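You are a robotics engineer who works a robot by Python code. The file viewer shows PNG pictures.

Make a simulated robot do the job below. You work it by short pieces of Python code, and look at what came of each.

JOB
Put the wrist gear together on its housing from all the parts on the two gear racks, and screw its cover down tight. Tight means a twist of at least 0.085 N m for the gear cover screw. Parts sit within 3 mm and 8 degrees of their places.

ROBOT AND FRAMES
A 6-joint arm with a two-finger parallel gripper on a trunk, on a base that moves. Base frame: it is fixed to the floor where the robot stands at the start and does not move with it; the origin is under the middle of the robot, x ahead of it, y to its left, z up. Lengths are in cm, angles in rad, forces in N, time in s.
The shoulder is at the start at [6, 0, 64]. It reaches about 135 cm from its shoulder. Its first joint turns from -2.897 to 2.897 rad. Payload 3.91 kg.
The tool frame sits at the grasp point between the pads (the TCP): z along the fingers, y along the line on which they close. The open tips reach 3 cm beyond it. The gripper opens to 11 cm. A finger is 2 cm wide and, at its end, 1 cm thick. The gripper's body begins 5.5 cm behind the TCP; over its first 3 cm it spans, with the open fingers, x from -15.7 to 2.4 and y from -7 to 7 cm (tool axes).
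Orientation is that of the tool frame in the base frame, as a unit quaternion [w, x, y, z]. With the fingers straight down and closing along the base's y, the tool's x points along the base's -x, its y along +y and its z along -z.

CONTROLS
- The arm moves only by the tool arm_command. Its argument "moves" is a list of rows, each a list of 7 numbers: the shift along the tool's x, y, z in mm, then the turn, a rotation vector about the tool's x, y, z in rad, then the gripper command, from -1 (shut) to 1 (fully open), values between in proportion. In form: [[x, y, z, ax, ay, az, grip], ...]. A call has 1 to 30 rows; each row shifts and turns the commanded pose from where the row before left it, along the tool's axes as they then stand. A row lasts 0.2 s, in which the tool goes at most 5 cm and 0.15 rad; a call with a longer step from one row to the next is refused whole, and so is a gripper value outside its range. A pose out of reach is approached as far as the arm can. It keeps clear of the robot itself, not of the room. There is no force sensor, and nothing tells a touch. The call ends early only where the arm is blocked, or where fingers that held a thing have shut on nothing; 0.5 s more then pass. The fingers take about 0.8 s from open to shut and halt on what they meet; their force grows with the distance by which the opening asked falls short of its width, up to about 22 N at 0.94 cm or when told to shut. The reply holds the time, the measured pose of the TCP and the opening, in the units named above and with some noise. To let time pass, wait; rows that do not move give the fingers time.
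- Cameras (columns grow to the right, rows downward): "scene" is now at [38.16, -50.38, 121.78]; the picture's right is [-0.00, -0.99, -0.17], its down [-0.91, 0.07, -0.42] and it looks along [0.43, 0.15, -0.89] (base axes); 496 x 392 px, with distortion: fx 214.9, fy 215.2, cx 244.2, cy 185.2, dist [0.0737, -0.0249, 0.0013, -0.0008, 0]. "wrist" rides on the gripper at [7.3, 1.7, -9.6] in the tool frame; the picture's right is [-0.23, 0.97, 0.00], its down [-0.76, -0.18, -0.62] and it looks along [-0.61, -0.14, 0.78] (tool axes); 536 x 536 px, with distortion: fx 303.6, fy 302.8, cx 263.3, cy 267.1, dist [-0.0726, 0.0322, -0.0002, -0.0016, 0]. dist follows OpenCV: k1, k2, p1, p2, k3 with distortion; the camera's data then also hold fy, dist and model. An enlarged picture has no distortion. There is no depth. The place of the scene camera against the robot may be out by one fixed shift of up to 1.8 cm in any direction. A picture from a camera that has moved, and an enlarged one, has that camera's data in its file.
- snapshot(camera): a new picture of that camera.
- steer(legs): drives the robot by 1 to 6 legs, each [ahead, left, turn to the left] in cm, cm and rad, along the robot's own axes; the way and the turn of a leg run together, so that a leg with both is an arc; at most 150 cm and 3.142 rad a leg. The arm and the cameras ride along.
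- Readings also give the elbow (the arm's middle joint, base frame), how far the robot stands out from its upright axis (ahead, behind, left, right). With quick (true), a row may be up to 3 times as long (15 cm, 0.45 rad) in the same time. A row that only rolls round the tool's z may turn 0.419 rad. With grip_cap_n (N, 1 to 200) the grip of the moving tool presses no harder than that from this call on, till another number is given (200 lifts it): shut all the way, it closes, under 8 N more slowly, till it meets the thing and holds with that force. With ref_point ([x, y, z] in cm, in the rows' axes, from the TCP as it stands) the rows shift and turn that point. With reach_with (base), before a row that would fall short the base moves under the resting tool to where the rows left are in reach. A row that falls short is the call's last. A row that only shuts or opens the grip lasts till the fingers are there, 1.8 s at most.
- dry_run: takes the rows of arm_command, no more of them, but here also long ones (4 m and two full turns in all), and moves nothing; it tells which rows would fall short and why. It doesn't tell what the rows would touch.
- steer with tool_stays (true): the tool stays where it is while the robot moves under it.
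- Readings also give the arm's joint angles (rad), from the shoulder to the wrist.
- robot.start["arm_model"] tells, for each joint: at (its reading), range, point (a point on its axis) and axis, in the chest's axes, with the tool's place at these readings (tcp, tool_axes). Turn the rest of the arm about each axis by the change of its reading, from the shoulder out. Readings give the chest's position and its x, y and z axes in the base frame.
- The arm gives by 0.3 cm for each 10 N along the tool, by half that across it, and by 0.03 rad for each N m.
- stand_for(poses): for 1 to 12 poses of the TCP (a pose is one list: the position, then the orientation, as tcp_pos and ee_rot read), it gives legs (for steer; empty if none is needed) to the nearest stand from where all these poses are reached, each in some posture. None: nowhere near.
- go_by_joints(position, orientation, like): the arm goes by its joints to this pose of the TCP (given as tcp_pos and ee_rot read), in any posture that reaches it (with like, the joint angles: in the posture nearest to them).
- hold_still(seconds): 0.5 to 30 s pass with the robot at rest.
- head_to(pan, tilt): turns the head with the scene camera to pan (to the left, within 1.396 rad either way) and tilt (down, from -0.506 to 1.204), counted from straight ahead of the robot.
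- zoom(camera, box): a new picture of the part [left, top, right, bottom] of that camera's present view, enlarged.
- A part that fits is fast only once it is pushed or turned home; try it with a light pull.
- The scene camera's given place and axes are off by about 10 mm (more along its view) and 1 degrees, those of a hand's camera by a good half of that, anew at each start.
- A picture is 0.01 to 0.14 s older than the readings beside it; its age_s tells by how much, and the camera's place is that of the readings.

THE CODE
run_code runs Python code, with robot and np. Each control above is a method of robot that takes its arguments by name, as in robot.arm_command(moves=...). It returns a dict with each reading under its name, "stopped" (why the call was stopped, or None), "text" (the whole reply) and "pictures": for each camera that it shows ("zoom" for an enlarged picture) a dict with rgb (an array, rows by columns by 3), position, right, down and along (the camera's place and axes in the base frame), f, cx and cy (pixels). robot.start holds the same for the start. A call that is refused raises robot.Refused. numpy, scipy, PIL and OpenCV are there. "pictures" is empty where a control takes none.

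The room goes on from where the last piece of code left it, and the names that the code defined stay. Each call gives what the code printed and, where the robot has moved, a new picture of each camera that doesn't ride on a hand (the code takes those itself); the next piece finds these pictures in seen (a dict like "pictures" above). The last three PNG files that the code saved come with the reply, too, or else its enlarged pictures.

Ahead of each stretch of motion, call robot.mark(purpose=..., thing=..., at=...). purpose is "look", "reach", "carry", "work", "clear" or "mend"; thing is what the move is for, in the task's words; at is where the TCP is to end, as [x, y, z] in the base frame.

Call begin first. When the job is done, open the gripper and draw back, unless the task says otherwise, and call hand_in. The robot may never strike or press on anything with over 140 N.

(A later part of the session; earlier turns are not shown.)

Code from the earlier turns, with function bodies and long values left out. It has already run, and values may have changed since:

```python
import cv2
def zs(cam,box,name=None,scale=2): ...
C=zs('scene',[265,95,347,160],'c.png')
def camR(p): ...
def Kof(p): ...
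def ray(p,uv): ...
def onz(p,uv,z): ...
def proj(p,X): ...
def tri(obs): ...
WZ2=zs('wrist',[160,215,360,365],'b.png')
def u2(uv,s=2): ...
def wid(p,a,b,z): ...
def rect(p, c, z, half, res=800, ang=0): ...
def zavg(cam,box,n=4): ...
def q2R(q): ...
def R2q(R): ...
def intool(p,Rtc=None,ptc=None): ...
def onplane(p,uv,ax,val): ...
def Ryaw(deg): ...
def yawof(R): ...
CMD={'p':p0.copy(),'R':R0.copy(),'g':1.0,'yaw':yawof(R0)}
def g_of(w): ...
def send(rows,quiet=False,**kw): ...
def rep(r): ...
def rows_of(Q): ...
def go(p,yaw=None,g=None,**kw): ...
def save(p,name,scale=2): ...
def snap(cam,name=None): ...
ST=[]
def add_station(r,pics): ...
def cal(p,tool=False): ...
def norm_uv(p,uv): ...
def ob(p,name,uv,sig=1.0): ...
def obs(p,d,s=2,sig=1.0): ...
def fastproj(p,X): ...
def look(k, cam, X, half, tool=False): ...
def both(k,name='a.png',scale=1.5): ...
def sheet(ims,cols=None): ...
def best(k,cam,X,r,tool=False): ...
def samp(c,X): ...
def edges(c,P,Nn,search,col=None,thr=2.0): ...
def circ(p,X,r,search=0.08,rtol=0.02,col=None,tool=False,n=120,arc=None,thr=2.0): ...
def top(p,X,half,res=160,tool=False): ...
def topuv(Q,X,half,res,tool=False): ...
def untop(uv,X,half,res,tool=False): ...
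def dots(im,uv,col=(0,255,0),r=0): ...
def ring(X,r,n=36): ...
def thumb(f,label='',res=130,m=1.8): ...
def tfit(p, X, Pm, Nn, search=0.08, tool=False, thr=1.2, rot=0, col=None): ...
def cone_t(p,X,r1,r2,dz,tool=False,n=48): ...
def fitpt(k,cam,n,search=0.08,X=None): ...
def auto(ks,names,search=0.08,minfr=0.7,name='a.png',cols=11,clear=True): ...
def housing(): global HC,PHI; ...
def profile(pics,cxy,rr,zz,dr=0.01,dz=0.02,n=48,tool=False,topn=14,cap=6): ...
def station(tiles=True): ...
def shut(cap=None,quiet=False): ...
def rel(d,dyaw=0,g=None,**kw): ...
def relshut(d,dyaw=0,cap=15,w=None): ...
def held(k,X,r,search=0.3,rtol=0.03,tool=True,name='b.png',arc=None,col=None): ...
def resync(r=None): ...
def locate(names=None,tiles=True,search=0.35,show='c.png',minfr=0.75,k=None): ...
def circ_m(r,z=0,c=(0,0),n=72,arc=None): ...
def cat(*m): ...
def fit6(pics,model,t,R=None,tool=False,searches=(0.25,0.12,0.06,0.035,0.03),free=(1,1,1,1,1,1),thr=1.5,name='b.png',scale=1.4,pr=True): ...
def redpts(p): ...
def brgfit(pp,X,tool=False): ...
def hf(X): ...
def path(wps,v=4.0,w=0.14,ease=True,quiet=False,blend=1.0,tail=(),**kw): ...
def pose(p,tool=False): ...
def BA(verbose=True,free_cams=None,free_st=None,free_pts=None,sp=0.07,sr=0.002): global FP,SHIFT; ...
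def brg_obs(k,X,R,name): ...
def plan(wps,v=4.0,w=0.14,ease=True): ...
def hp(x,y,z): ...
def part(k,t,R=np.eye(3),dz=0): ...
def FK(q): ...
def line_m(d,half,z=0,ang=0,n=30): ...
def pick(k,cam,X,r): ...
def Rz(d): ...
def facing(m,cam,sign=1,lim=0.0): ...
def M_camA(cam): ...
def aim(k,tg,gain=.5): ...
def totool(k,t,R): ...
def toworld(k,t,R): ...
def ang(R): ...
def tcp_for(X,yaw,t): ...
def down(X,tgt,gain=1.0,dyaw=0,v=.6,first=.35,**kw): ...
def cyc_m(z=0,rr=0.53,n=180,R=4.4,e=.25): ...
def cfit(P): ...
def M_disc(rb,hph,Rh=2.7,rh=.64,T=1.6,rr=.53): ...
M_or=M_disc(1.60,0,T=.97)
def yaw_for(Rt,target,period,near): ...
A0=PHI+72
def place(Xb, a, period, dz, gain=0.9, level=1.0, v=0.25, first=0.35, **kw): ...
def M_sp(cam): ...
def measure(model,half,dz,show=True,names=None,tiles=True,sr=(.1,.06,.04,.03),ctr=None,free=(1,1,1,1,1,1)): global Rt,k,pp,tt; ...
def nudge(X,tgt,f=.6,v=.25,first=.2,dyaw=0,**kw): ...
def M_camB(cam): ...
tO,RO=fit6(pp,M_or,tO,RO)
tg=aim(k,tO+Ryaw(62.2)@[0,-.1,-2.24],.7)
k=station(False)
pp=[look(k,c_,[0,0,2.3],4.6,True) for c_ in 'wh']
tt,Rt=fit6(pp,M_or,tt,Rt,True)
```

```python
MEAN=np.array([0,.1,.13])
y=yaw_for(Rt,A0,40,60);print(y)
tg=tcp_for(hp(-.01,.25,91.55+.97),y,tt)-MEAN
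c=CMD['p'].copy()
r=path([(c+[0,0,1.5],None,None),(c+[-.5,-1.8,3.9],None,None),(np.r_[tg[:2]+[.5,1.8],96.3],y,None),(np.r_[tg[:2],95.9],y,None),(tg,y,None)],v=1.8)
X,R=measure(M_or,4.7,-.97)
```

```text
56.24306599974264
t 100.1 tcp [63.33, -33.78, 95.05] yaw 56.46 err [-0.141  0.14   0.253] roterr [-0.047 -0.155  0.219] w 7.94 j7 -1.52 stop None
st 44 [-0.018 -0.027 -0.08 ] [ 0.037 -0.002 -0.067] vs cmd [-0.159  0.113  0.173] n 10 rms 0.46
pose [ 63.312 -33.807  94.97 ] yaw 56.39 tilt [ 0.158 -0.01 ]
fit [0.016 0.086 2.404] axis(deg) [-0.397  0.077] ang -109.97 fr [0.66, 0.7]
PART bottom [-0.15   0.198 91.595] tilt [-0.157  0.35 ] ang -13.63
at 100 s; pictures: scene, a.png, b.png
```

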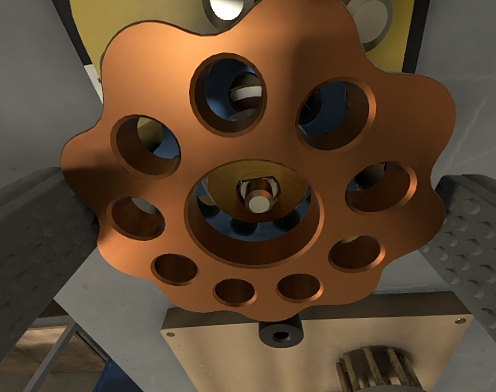

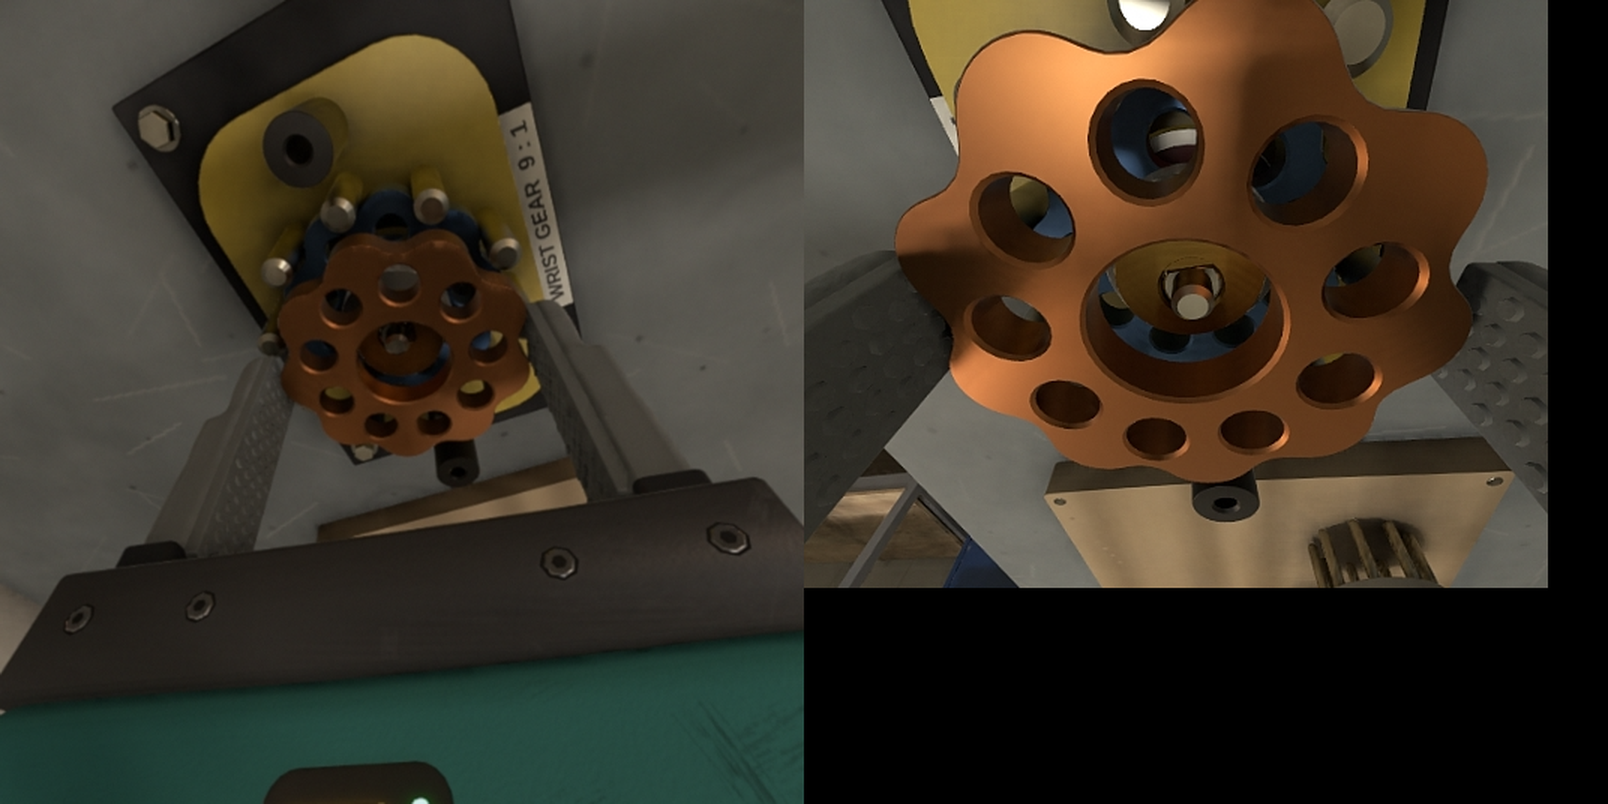

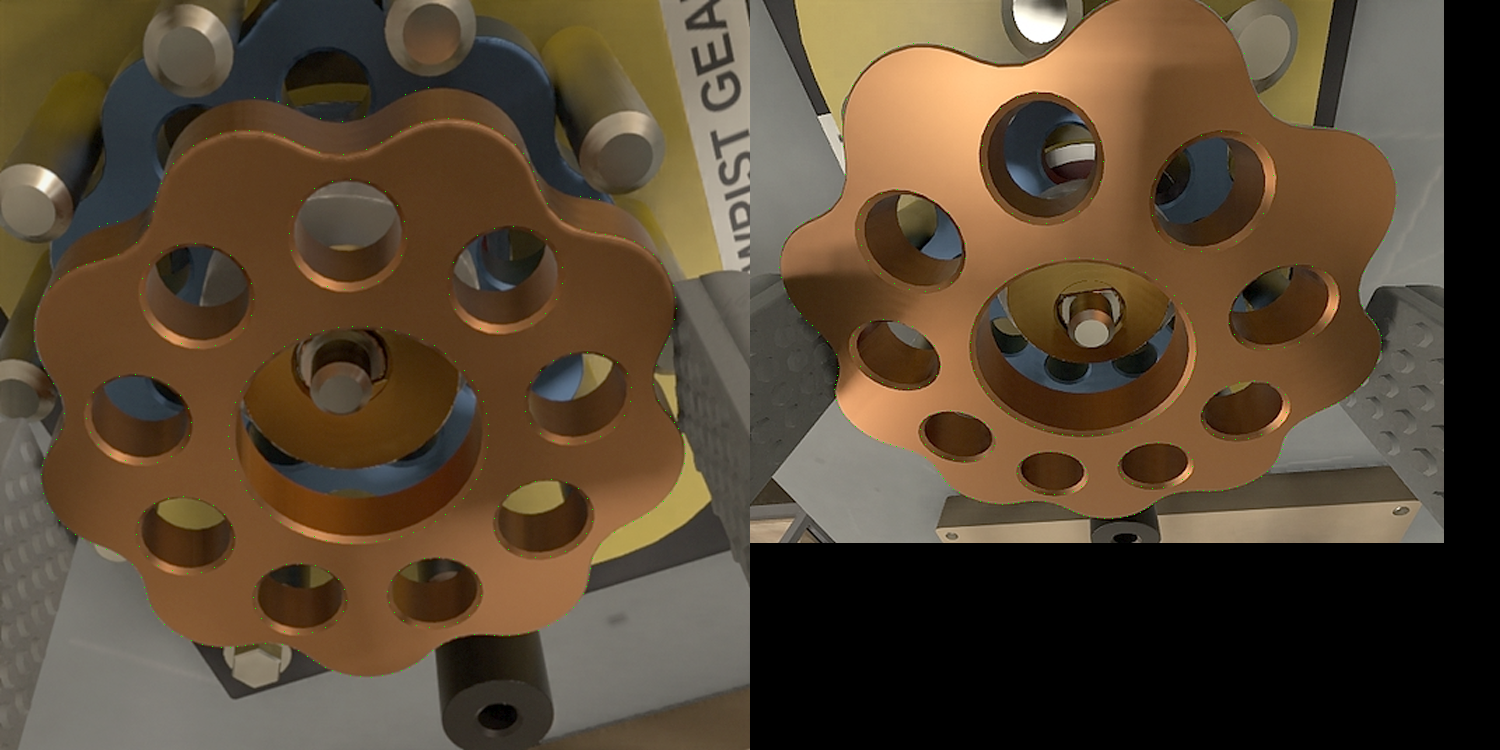

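```python
r=nudge(X,hp(-.01,.24,90.95),.65,v=.2,first=.25,dyaw=-.15)
X,R=measure(M_or,4.7,-.97,False)
```

```text
t 101.5 tcp [63.56, -33.83, 94.49] yaw 56.46 err [-0.005  0.101  0.338] roterr [-0.148 -0.209  0.369] w 7.94 j7 -1.517 stop None
st 45 [-0.006  0.058 -0.097] [ 0.094  0.007 -0.065] vs cmd [-0.011  0.159  0.242] n 10 rms 0.40
pose [ 63.554 -33.772  94.393] yaw 56.40 tilt [ 0.202 -0.054]
fit [0.016 0.085 2.403] axis(deg) [-0.376  0.073] ang -109.97 fr [0.66, 0.71]
PART bottom [ 0.062  0.326 91.02 ] tilt [-0.214  0.351] ang -13.63
at 101 s; pictures: scene, b.png
```

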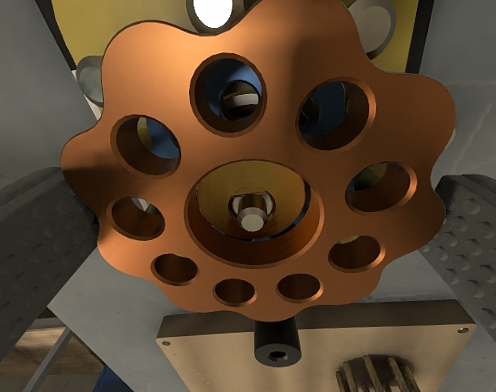

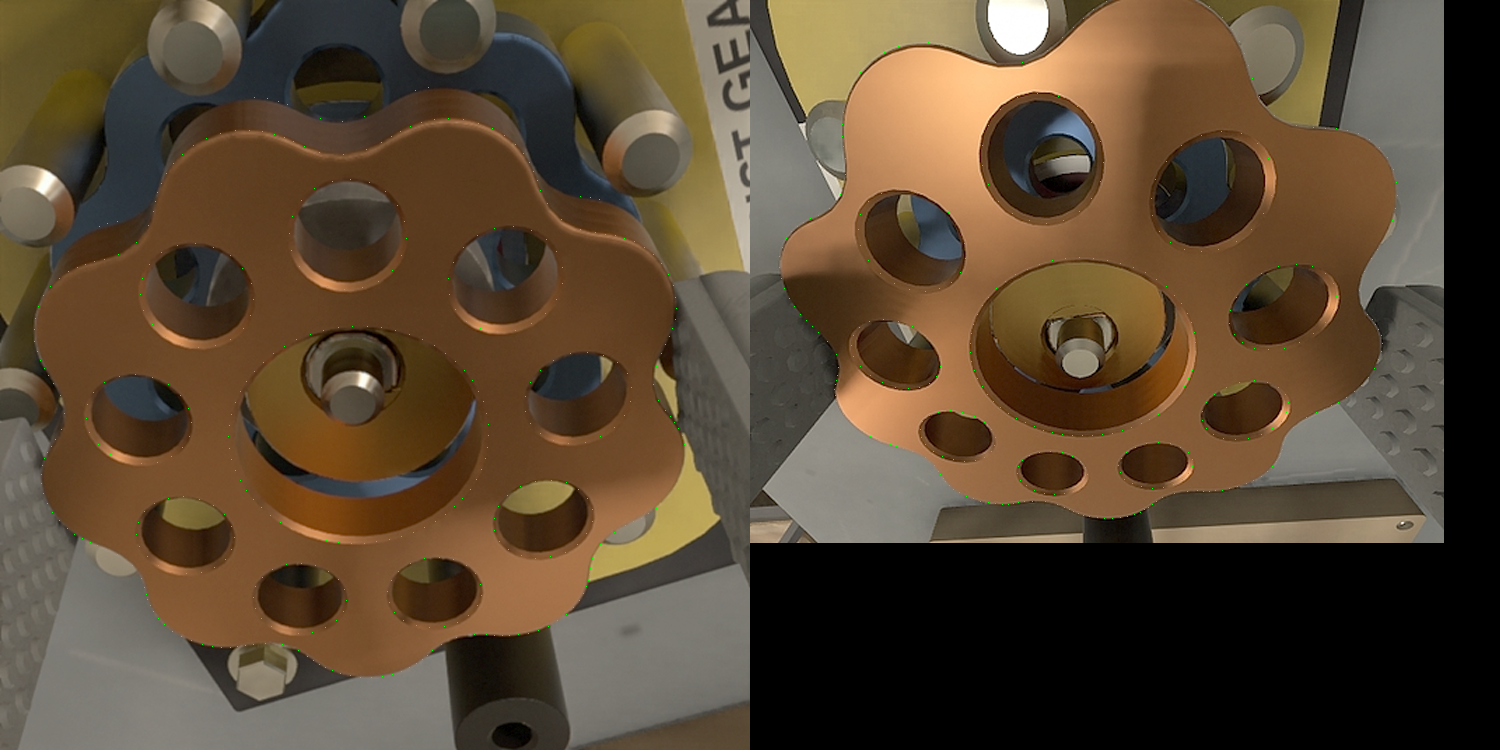

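```python
r=nudge(X,hp(-.01,.23,90.8),.9,v=.12,first=.2)
X,R=measure(M_or,4.7,-.97,False)
```

```text
t 102.8 tcp [63.41, -33.81, 94.15] yaw 56.46 err [-0.061  0.174  0.219] roterr [-0.101 -0.054  0.369] w 7.94 j7 -1.518 stop None
st 46 [ 0.075 -0.047  0.045] [ 0.074  0.021 -0.007] vs cmd [0.015 0.127 0.264] n 10 rms 0.39
pose [ 63.485 -33.857  94.195] yaw 56.45 tilt [ 0.033 -0.027]
fit [0.018 0.086 2.401] axis(deg) [-0.357  0.073] ang -110.00 fr [0.68, 0.72]
PART bottom [ 0.023  0.216 90.824] tilt [-0.053  0.376] ang -13.54
at 103 s; pictures: scene, b.png
```

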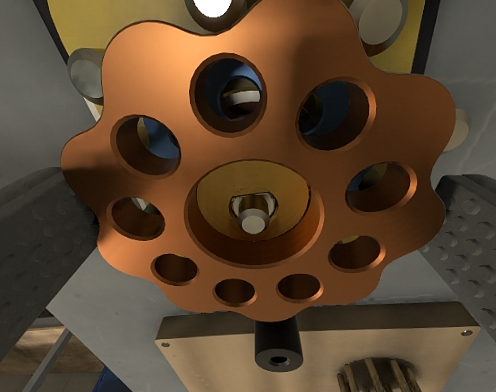

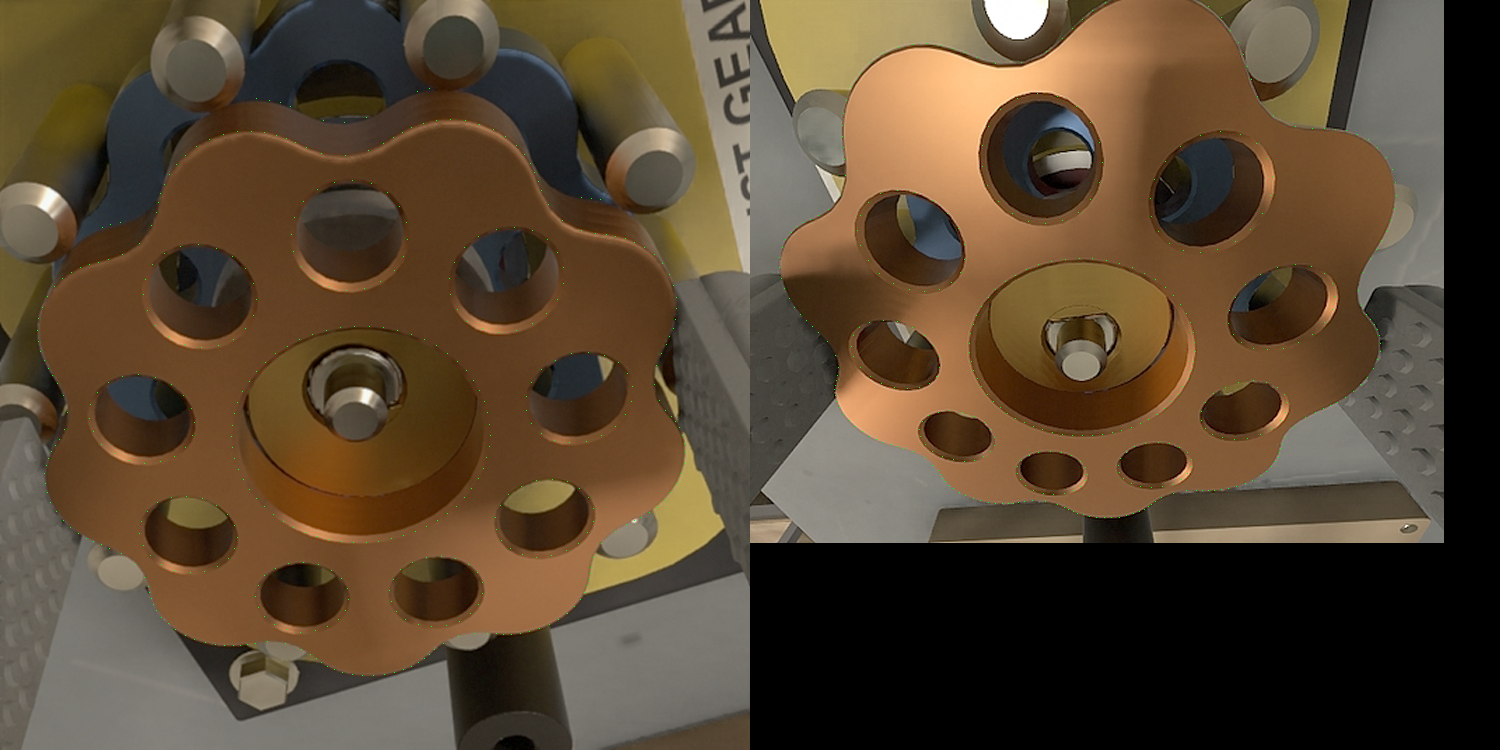

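```python
robot.mark(purpose='clear',thing='orange disc',at=[63.45,-33.85,94.3])
r=rel([0,0,.1],0,g_of(8.7),tail=(None,None))
k=locate(show=None);both(k)
pp=[look(k,c_,hp(0,.25,90.92),4.7) for c_ in 'wh'];tOr,ROr=fit6(pp,M_or,hp(0,.25,90.92),Rz(A0));print(hf(tOr))
dC=[(520,348),(583,323),(611,273),(591,223),(534,195),(466,202),(419,240),(412,293),(452,336)]
zt=tri([(cal(C),u2((520,348))),(cal(WZ2),u2((672,826)))])[0][2]
cH,Rd,aH=cfit(onz(cal(C),u2(dC),zt));print(cH,Rd,aH)
hp_=[C,best(5,'w',cH-[0,0,3],3),best(0,'w',cH-[0,0,4],3.5),best(1,'w',cH-[0,0,3],3.5)]
print(profile([p for p in hp_ if p],cH,(1.5,3.7),(86.5,93.8),topn=10))
print('pin feet',[(np.linalg.norm(q[:2]-cH[:2]).round(2),np.degrees(np.arctan2(*(q-cH)[1::-1])).round(1)) for q in onz(cal(C),u2([(323,641),(425,700),(550,690),(636,615)]),86.85)])
```

```text
t 103.4 tcp [63.45, -33.83, 94.15] yaw 56.05 err [-0.021  0.154  0.119] roterr [ 0.     0.    -0.042] w 8.68 j7 -1.511 stop None
st 47 [ 0.075 -0.043  0.043] [ 0.024 -0.038 -0.07 ] vs cmd [0.055 0.111 0.161] n 22 rms 0.39
pose [ 63.525 -33.873  94.193] yaw 55.98 tilt [0.038 0.024]
fit [ 63.417 -33.823  90.918] axis(deg) [0.065 0.059] ang 66.33 fr [0.71, 0.75]
[ 0.032  0.23  90.918]
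[ 60.908 -56.943  93.292] 1.2995893009676474 18.834708220885588
[(93.28, 1.84, 0.37), (93.14, 2.0, 0.34), (93.0, 1.84, 0.13), (92.92, 1.82, 0.13), (90.3, 3.37, 0.16), (90.18, 1.99, 0.3), (90.16, 3.21, 0.19), (90.14, 3.27, 0.34), (89.52, 3.4, 0.13), (89.42, 3.29, 0.24)]
pin feet [(np.float64(2.72), np.float64(119.5)), (np.float64(2.74), np.float64(159.5)), (np.float64(2.73), np.float64(-161.3)), (np.float64(2.69), np.float64(-121.6))]
at 103 s; pictures: scene, a.png, b.png
```

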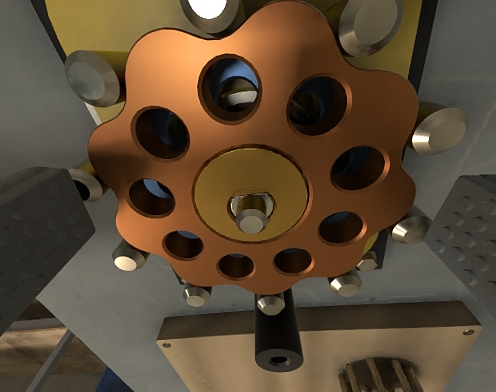

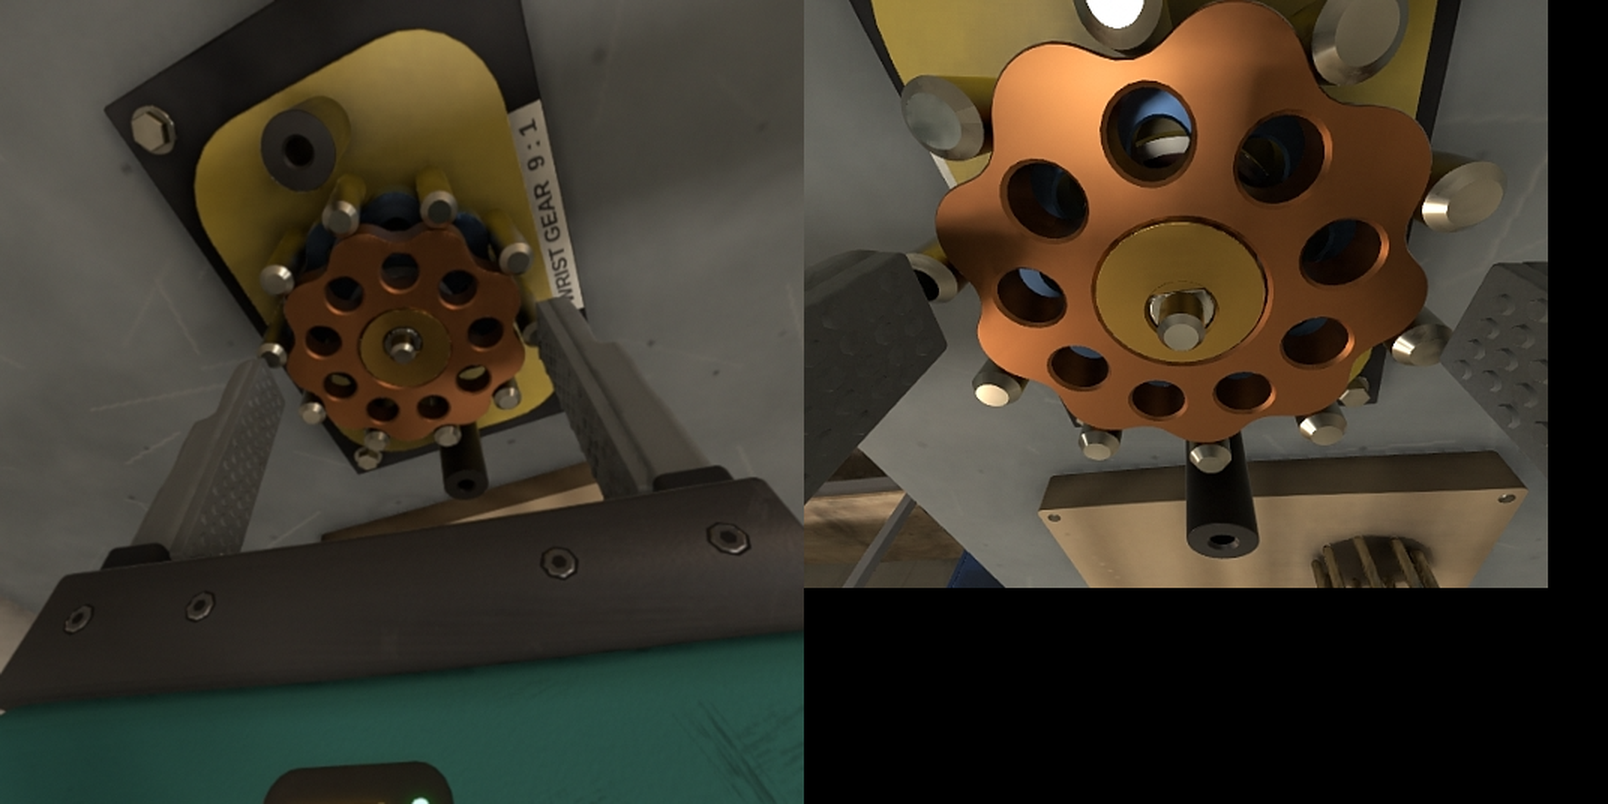

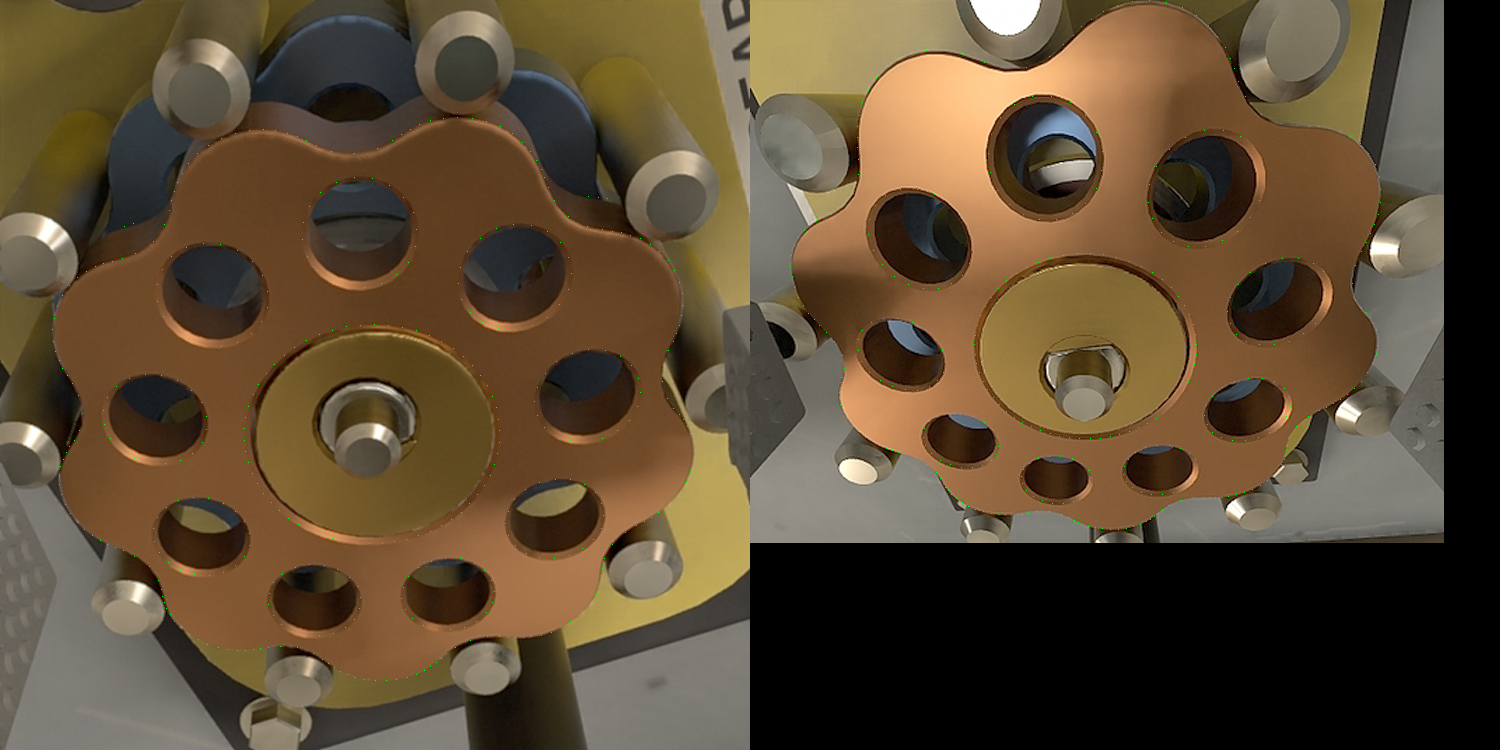

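```python
robot.mark(purpose='reach',thing='output hub',at=[60.9,-56.95,94.5])
c=CMD['p'].copy();g=np.r_[cH[:2],97.5]-MEAN
r=path([(c+[0,0,1.6],None,None),(c+[-.3,-2,4],None,None),(g+[.2,2,2.2],60,g_of(5.6)),(g+[0,0,1.0],60,None),(g,60,None)],v=3.0)
k=station();both(k)
def pinlines(cam,ph=20,z0=-6.35,z1=-5.3,r=.3):
    return None
def M_hub(cam):
    m=[circ_m(1.85,0,n=48),facing(circ_m(2.0,-.15,n=48),cam,1,-.5),facing(circ_m(3.28,-3.13,n=72),cam,1,-.2),facing(circ_m(3.3,-3.85,n=72),cam,1,.1),facing(circ_m(2.0,-3.13,n=48),cam,1,.1)]
    return cat(*m,*[circ_m(.19,0,(1.3*np.cos(a),1.3*np.sin(a)),14) for a in np.radians(20+40*np.arange(9))])
pp=[look(k,c_,cH-[0,0,1.5],4.4) for c_ in 'wh'];X=held(k,cH,1.85,.3,.02,False,None);tH,RH=fit6(pp,M_hub,X,Rz(-1.1),False,(.06,.04,.03));print(totool(k,tH,RH)[0])
```

```text
t 106.4 tcp [61.06, -56.96, 97.48] yaw 59.84 err [0.152 0.083 0.11 ] roterr [-0.099 -0.057 -0.155] w 5.64 j7 -1.847 stop None
centre [ 60.915 -57.003  93.312] miss 0.001 r [1.844, 1.851] fr [0.92, 0.87]
fit [ 60.917 -57.001  93.311] axis(deg) [0.004 0.086] ang -1.09 fr [0.95, 0.96]
[0.103 0.111 4.169]
at 106 s; pictures: scene, a.png, b.png
```

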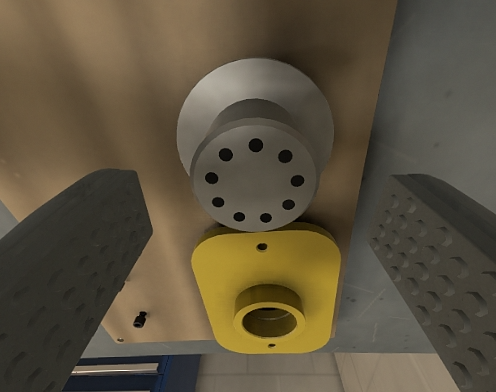

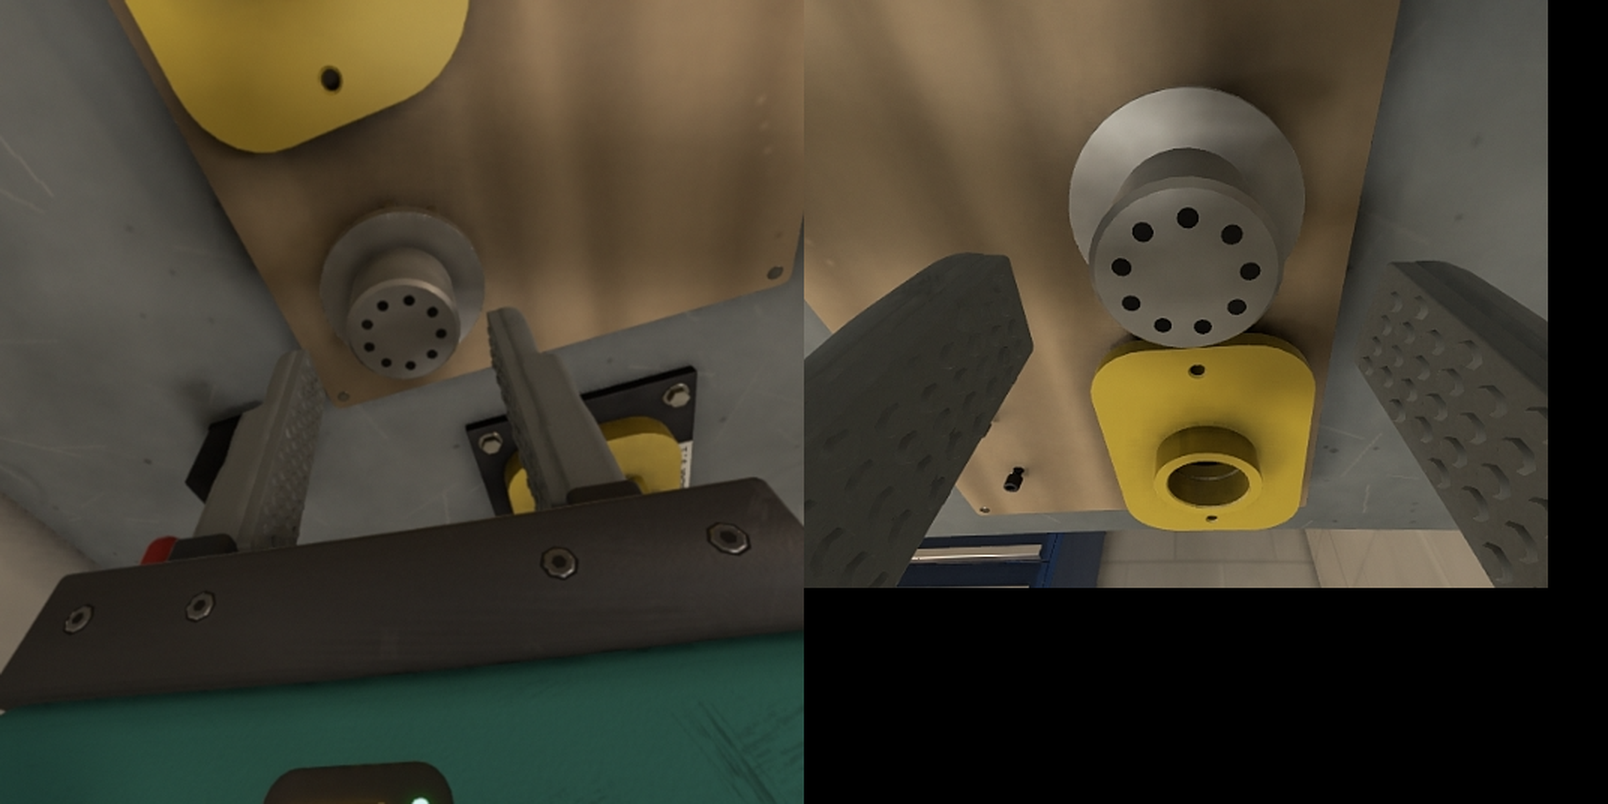

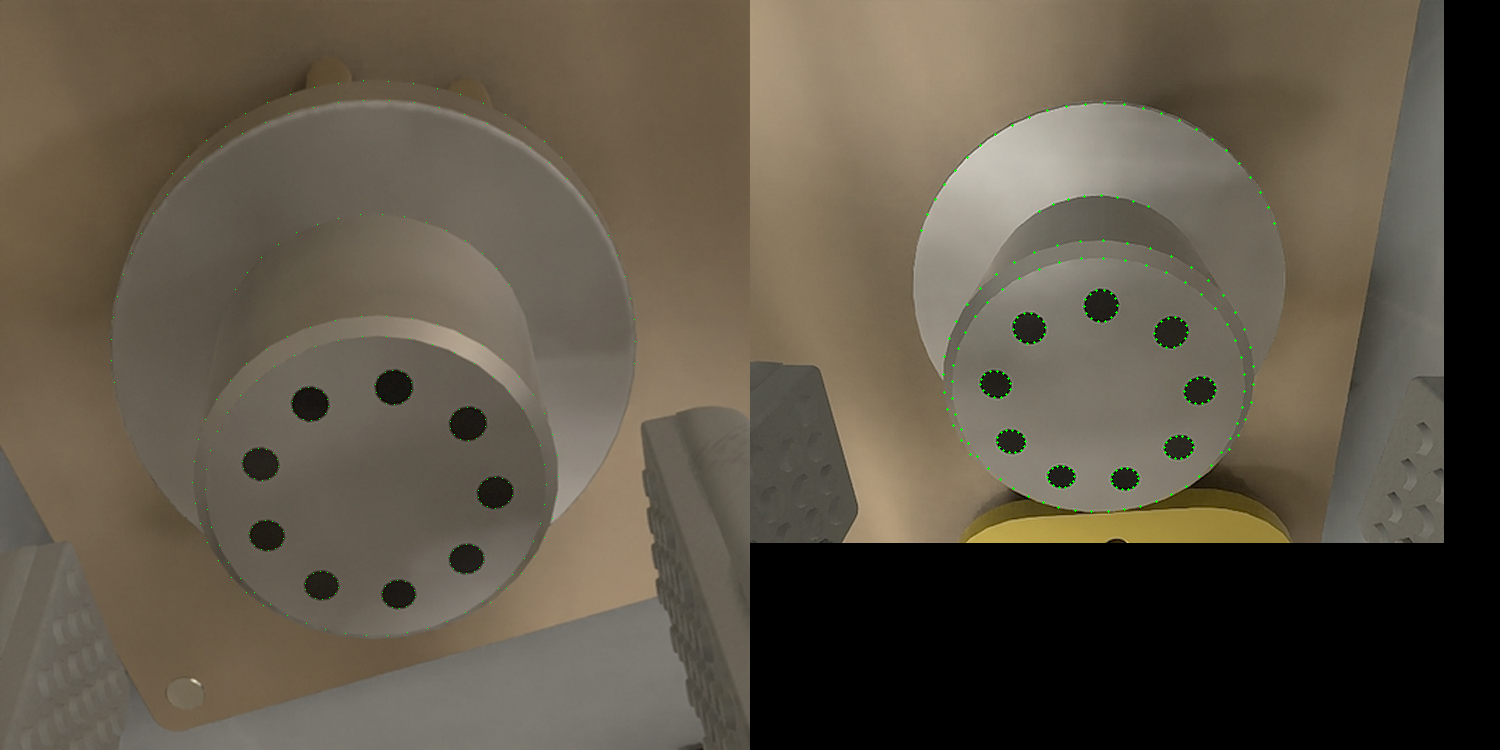

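```python
kH=k
def hubpins(t,R):
    return np.concatenate([t+(ring([2.7*np.cos(a),2.7*np.sin(a),z],.3,14))@R.T for a in np.radians(40*np.arange(9)) for z in (-6.4,)])
def over(p,P,tool=False,scale=1.5,g=.6,r=1):
    im=cv2.resize(p['rgb'],None,fx=scale,fy=scale,interpolation=cv2.INTER_CUBIC);im=(255*(im/255.)**g).astype(np.uint8)
    return dots(im,(fastproj(cal(p,tool),np.array(P,float).reshape(-1,3))+.5)*scale-.5,r=r)
save(sheet([over(C,hubpins(cH,Rz(-1.1))),over(pp[0],hubpins(tH,RH))]),'a.png',1)
tg=aim(k,tH+[0,0,1.0],.7)
r=path([(tg+[0,0,1.9],None,g_of(5.0)),(tg,None,None)],v=1.0,tail=(None,-1))
k=station(False);pp=[look(k,c_,[0,0,3],4.2,True) for c_ in 'wh'];X=held(k,[0,0,1.0],1.85,.35,.02,True,None)
tt,Rt=fit6(pp,M_hub,X,totool(k,tH,RH)[1],True,(.06,.04,.03))
```

```text
t 108.5 tcp [60.89, -57.0, 94.28] yaw 59.75 err [0.08  0.089 0.085] roterr [ 0.099  0.057 -0.254] w 3.88 j7 -1.848 stop None
centre [0.008 0.    1.037] miss 0.002 r [1.85, 1.856] fr [0.88, 0.82]
fit [0.012 0.001 1.034] axis(deg) [-0.042  0.186] ang -119.21 fr [0.91, 0.65]
at 108 s; pictures: scene, a.png, b.png
```

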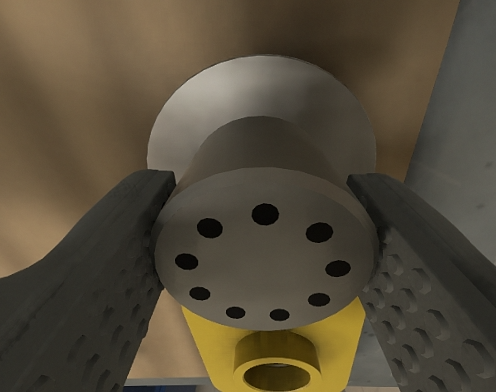

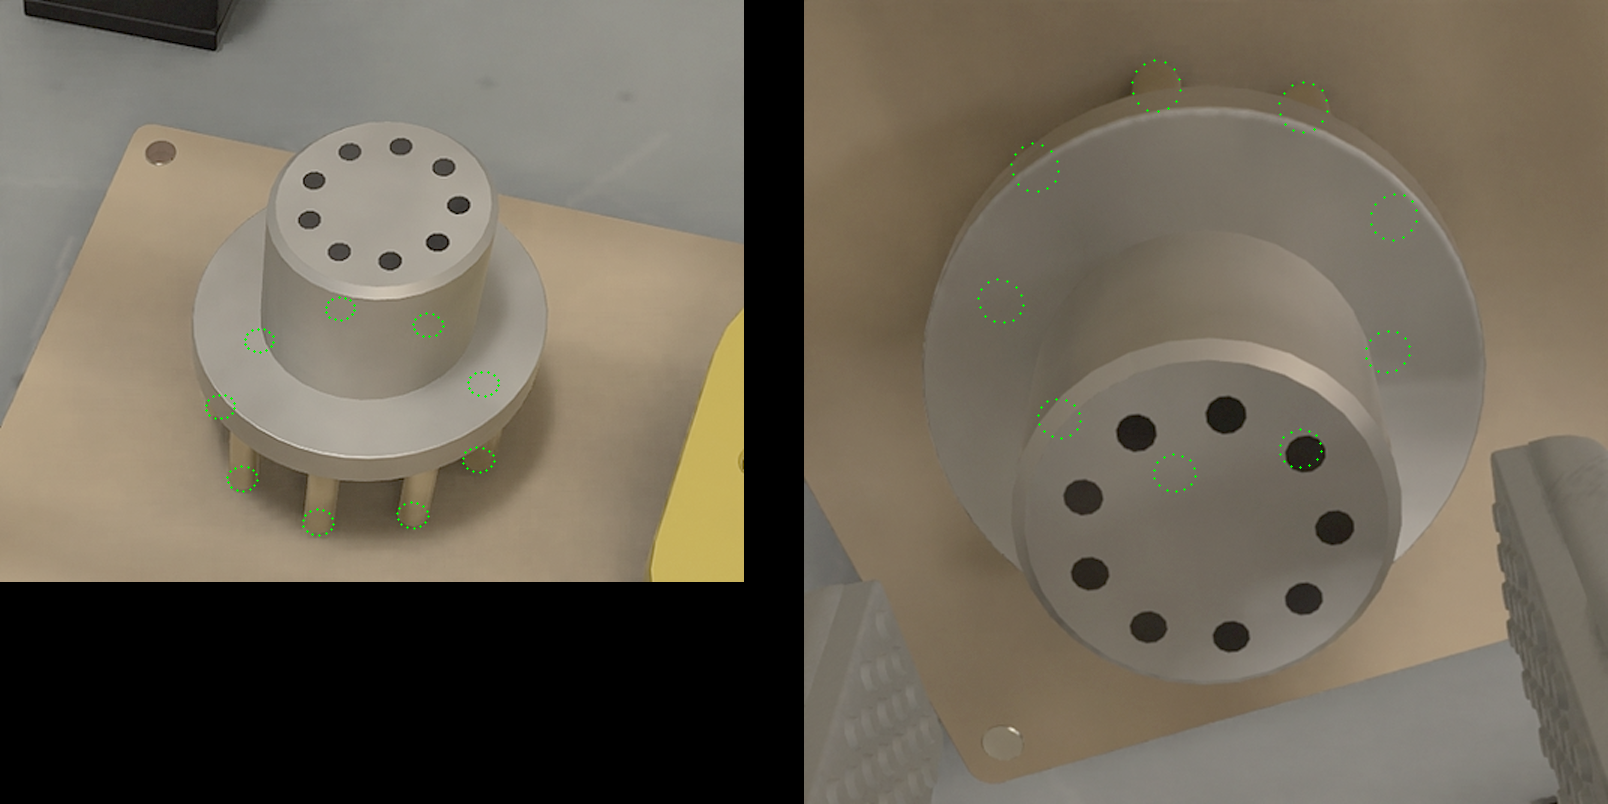

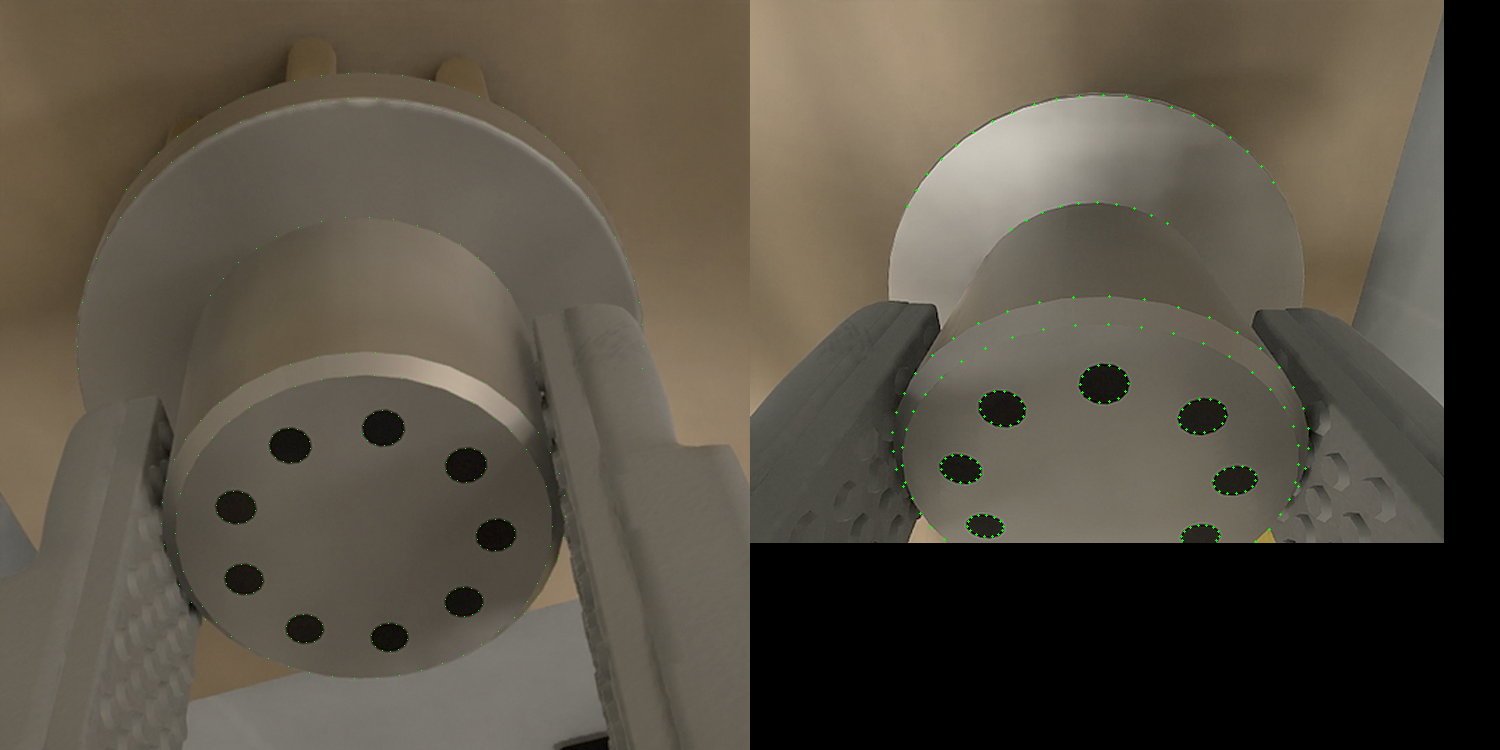

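```python
MEAN=np.array([0,.12,.17]);AH=66.1
y=yaw_for(Rt,AH,40,55);print(y)
tg=tcp_for(hp(0,.08,91.35+6.53),y,tt)-MEAN
robot.mark(purpose='carry',thing='output hub',at=(tg-[0,0,3]).tolist())
c=CMD['p'].copy()
r=path([(c+[0,0,2.5],None,None),(c+[.2,1.8,5.8],None,None),(c+[.6,6,6.6],None,None),(np.r_[tg[:2]+[-.2,-1.6],100.7],y,None),(np.r_[tg[:2],100.0],y,None),(tg,y,None)],v=2.4)
X,R=measure(M_hub,4.6,-6.53,ctr=[0,0,2.3],sr=(.06,.04,.03))
```

```text
46.886929167945354
t 112.0 tcp [63.33, -34.01, 98.98] yaw 46.67 err [-0.006  0.049  0.236] roterr [ 0.     0.    -0.219] w 3.88 j7 -1.353 stop None
st 50 [-0.07   0.059 -0.03 ] [ 0.015 -0.046  0.064] vs cmd [-0.076  0.108  0.206] n 11 rms 0.27
pose [ 63.26  -33.951  98.95 ] yaw 46.73 tilt [0.046 0.015]
fit [0.011 0.002 1.036] axis(deg) [-0.017  0.192] ang -119.17 fr [0.93, 0.78]
PART bottom [-0.041  0.035 91.384] tilt [-0.211  0.048] ang -14.10
at 112 s; pictures: scene, a.png, b.png
```

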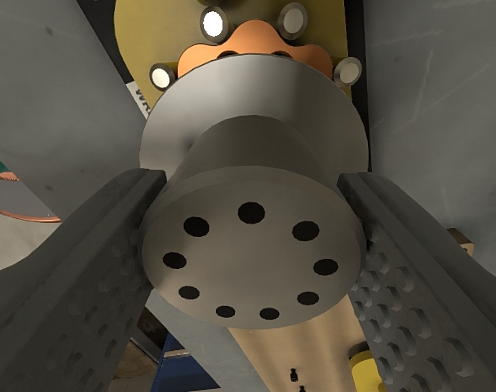

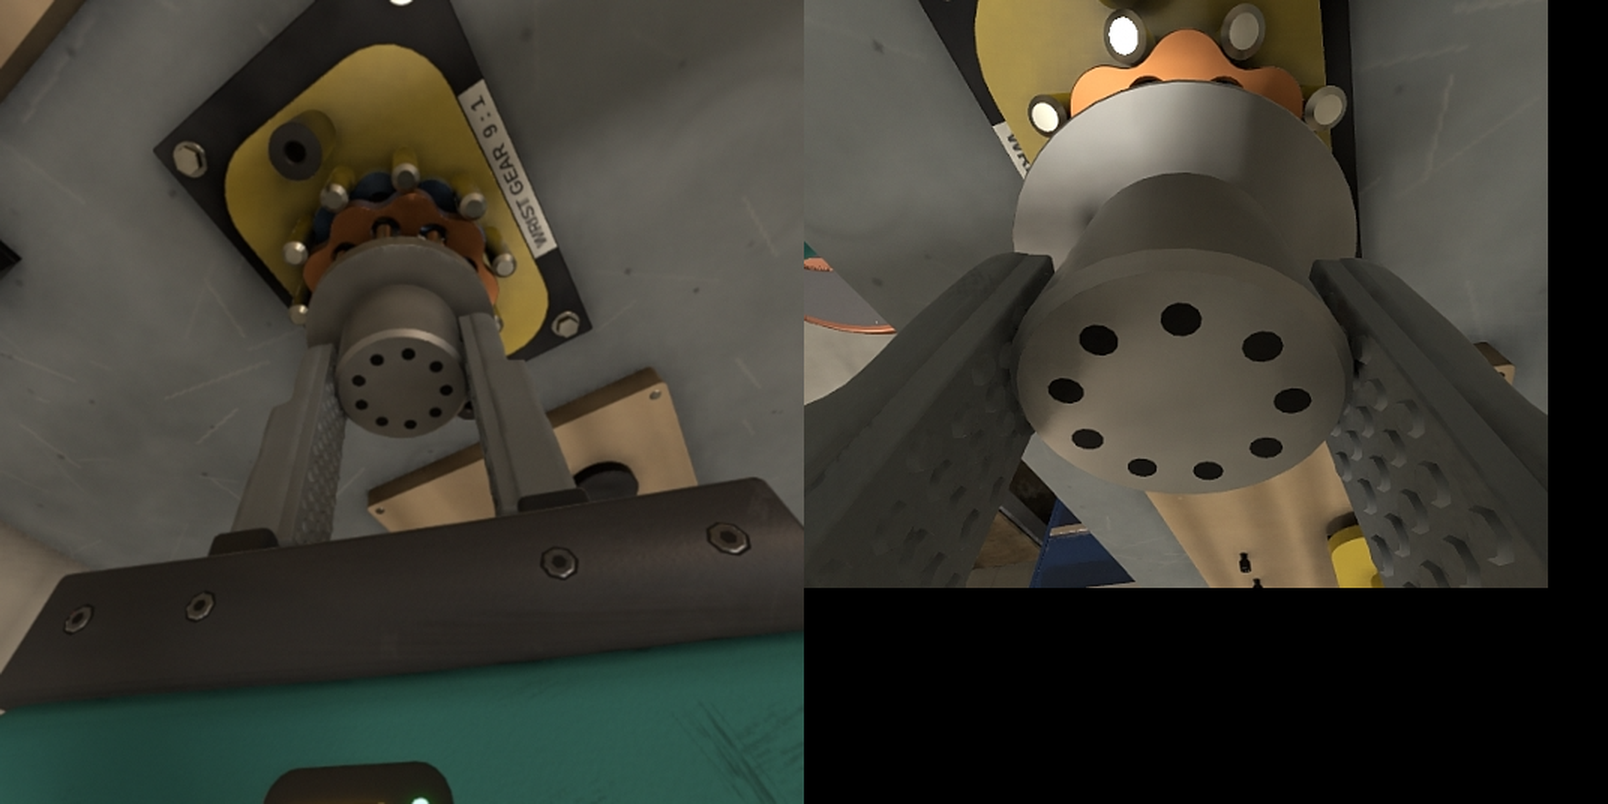

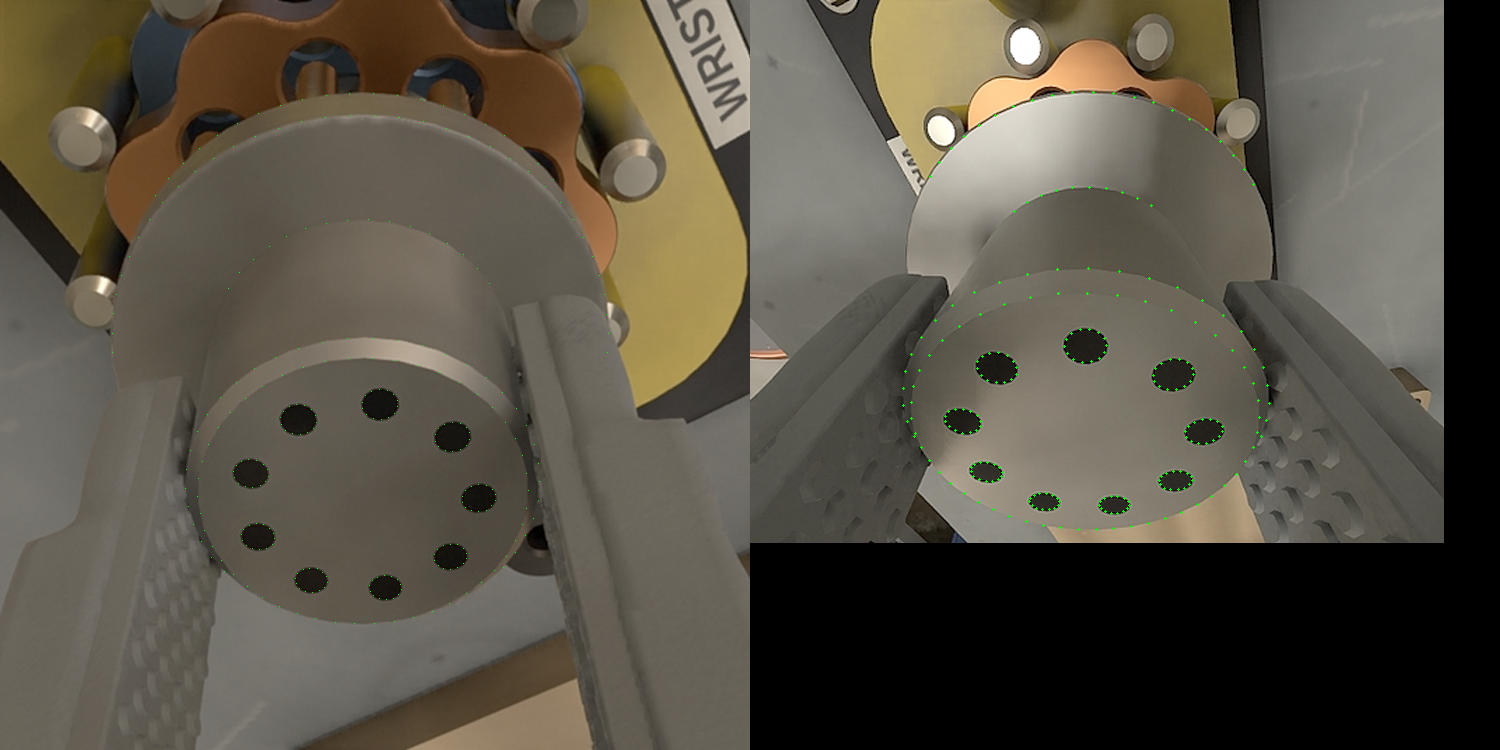

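```python
r=nudge(X,hp(0,.03,89.3),.6,v=.4,first=.2,dyaw=.15)
X,R=measure(M_hub,4.6,-6.53,False,ctr=[0,0,2.3],sr=(.06,.04,.03))
```

```text
t 113.9 tcp [63.25, -34.03, 96.73] yaw 47.18 err [-0.108  0.042  0.07 ] roterr [0.059 0.151 0.143] w 3.88 j7 -1.363 stop None
st 51 [-0.034  0.009  0.043] [ 0.002 -0.095  0.054] vs cmd [-0.142  0.051  0.113] n 11 rms 0.35
pose [ 63.216 -34.021  96.773] yaw 47.23 tilt [-0.056  0.061]
fit [0.01  0.002 1.037] axis(deg) [-0.026  0.241] ang -119.18 fr [0.9, 0.76]
PART bottom [-0.063 -0.049 89.206] tilt [-0.144  0.07 ] ang -13.59
at 114 s; pictures: scene, b.png
```

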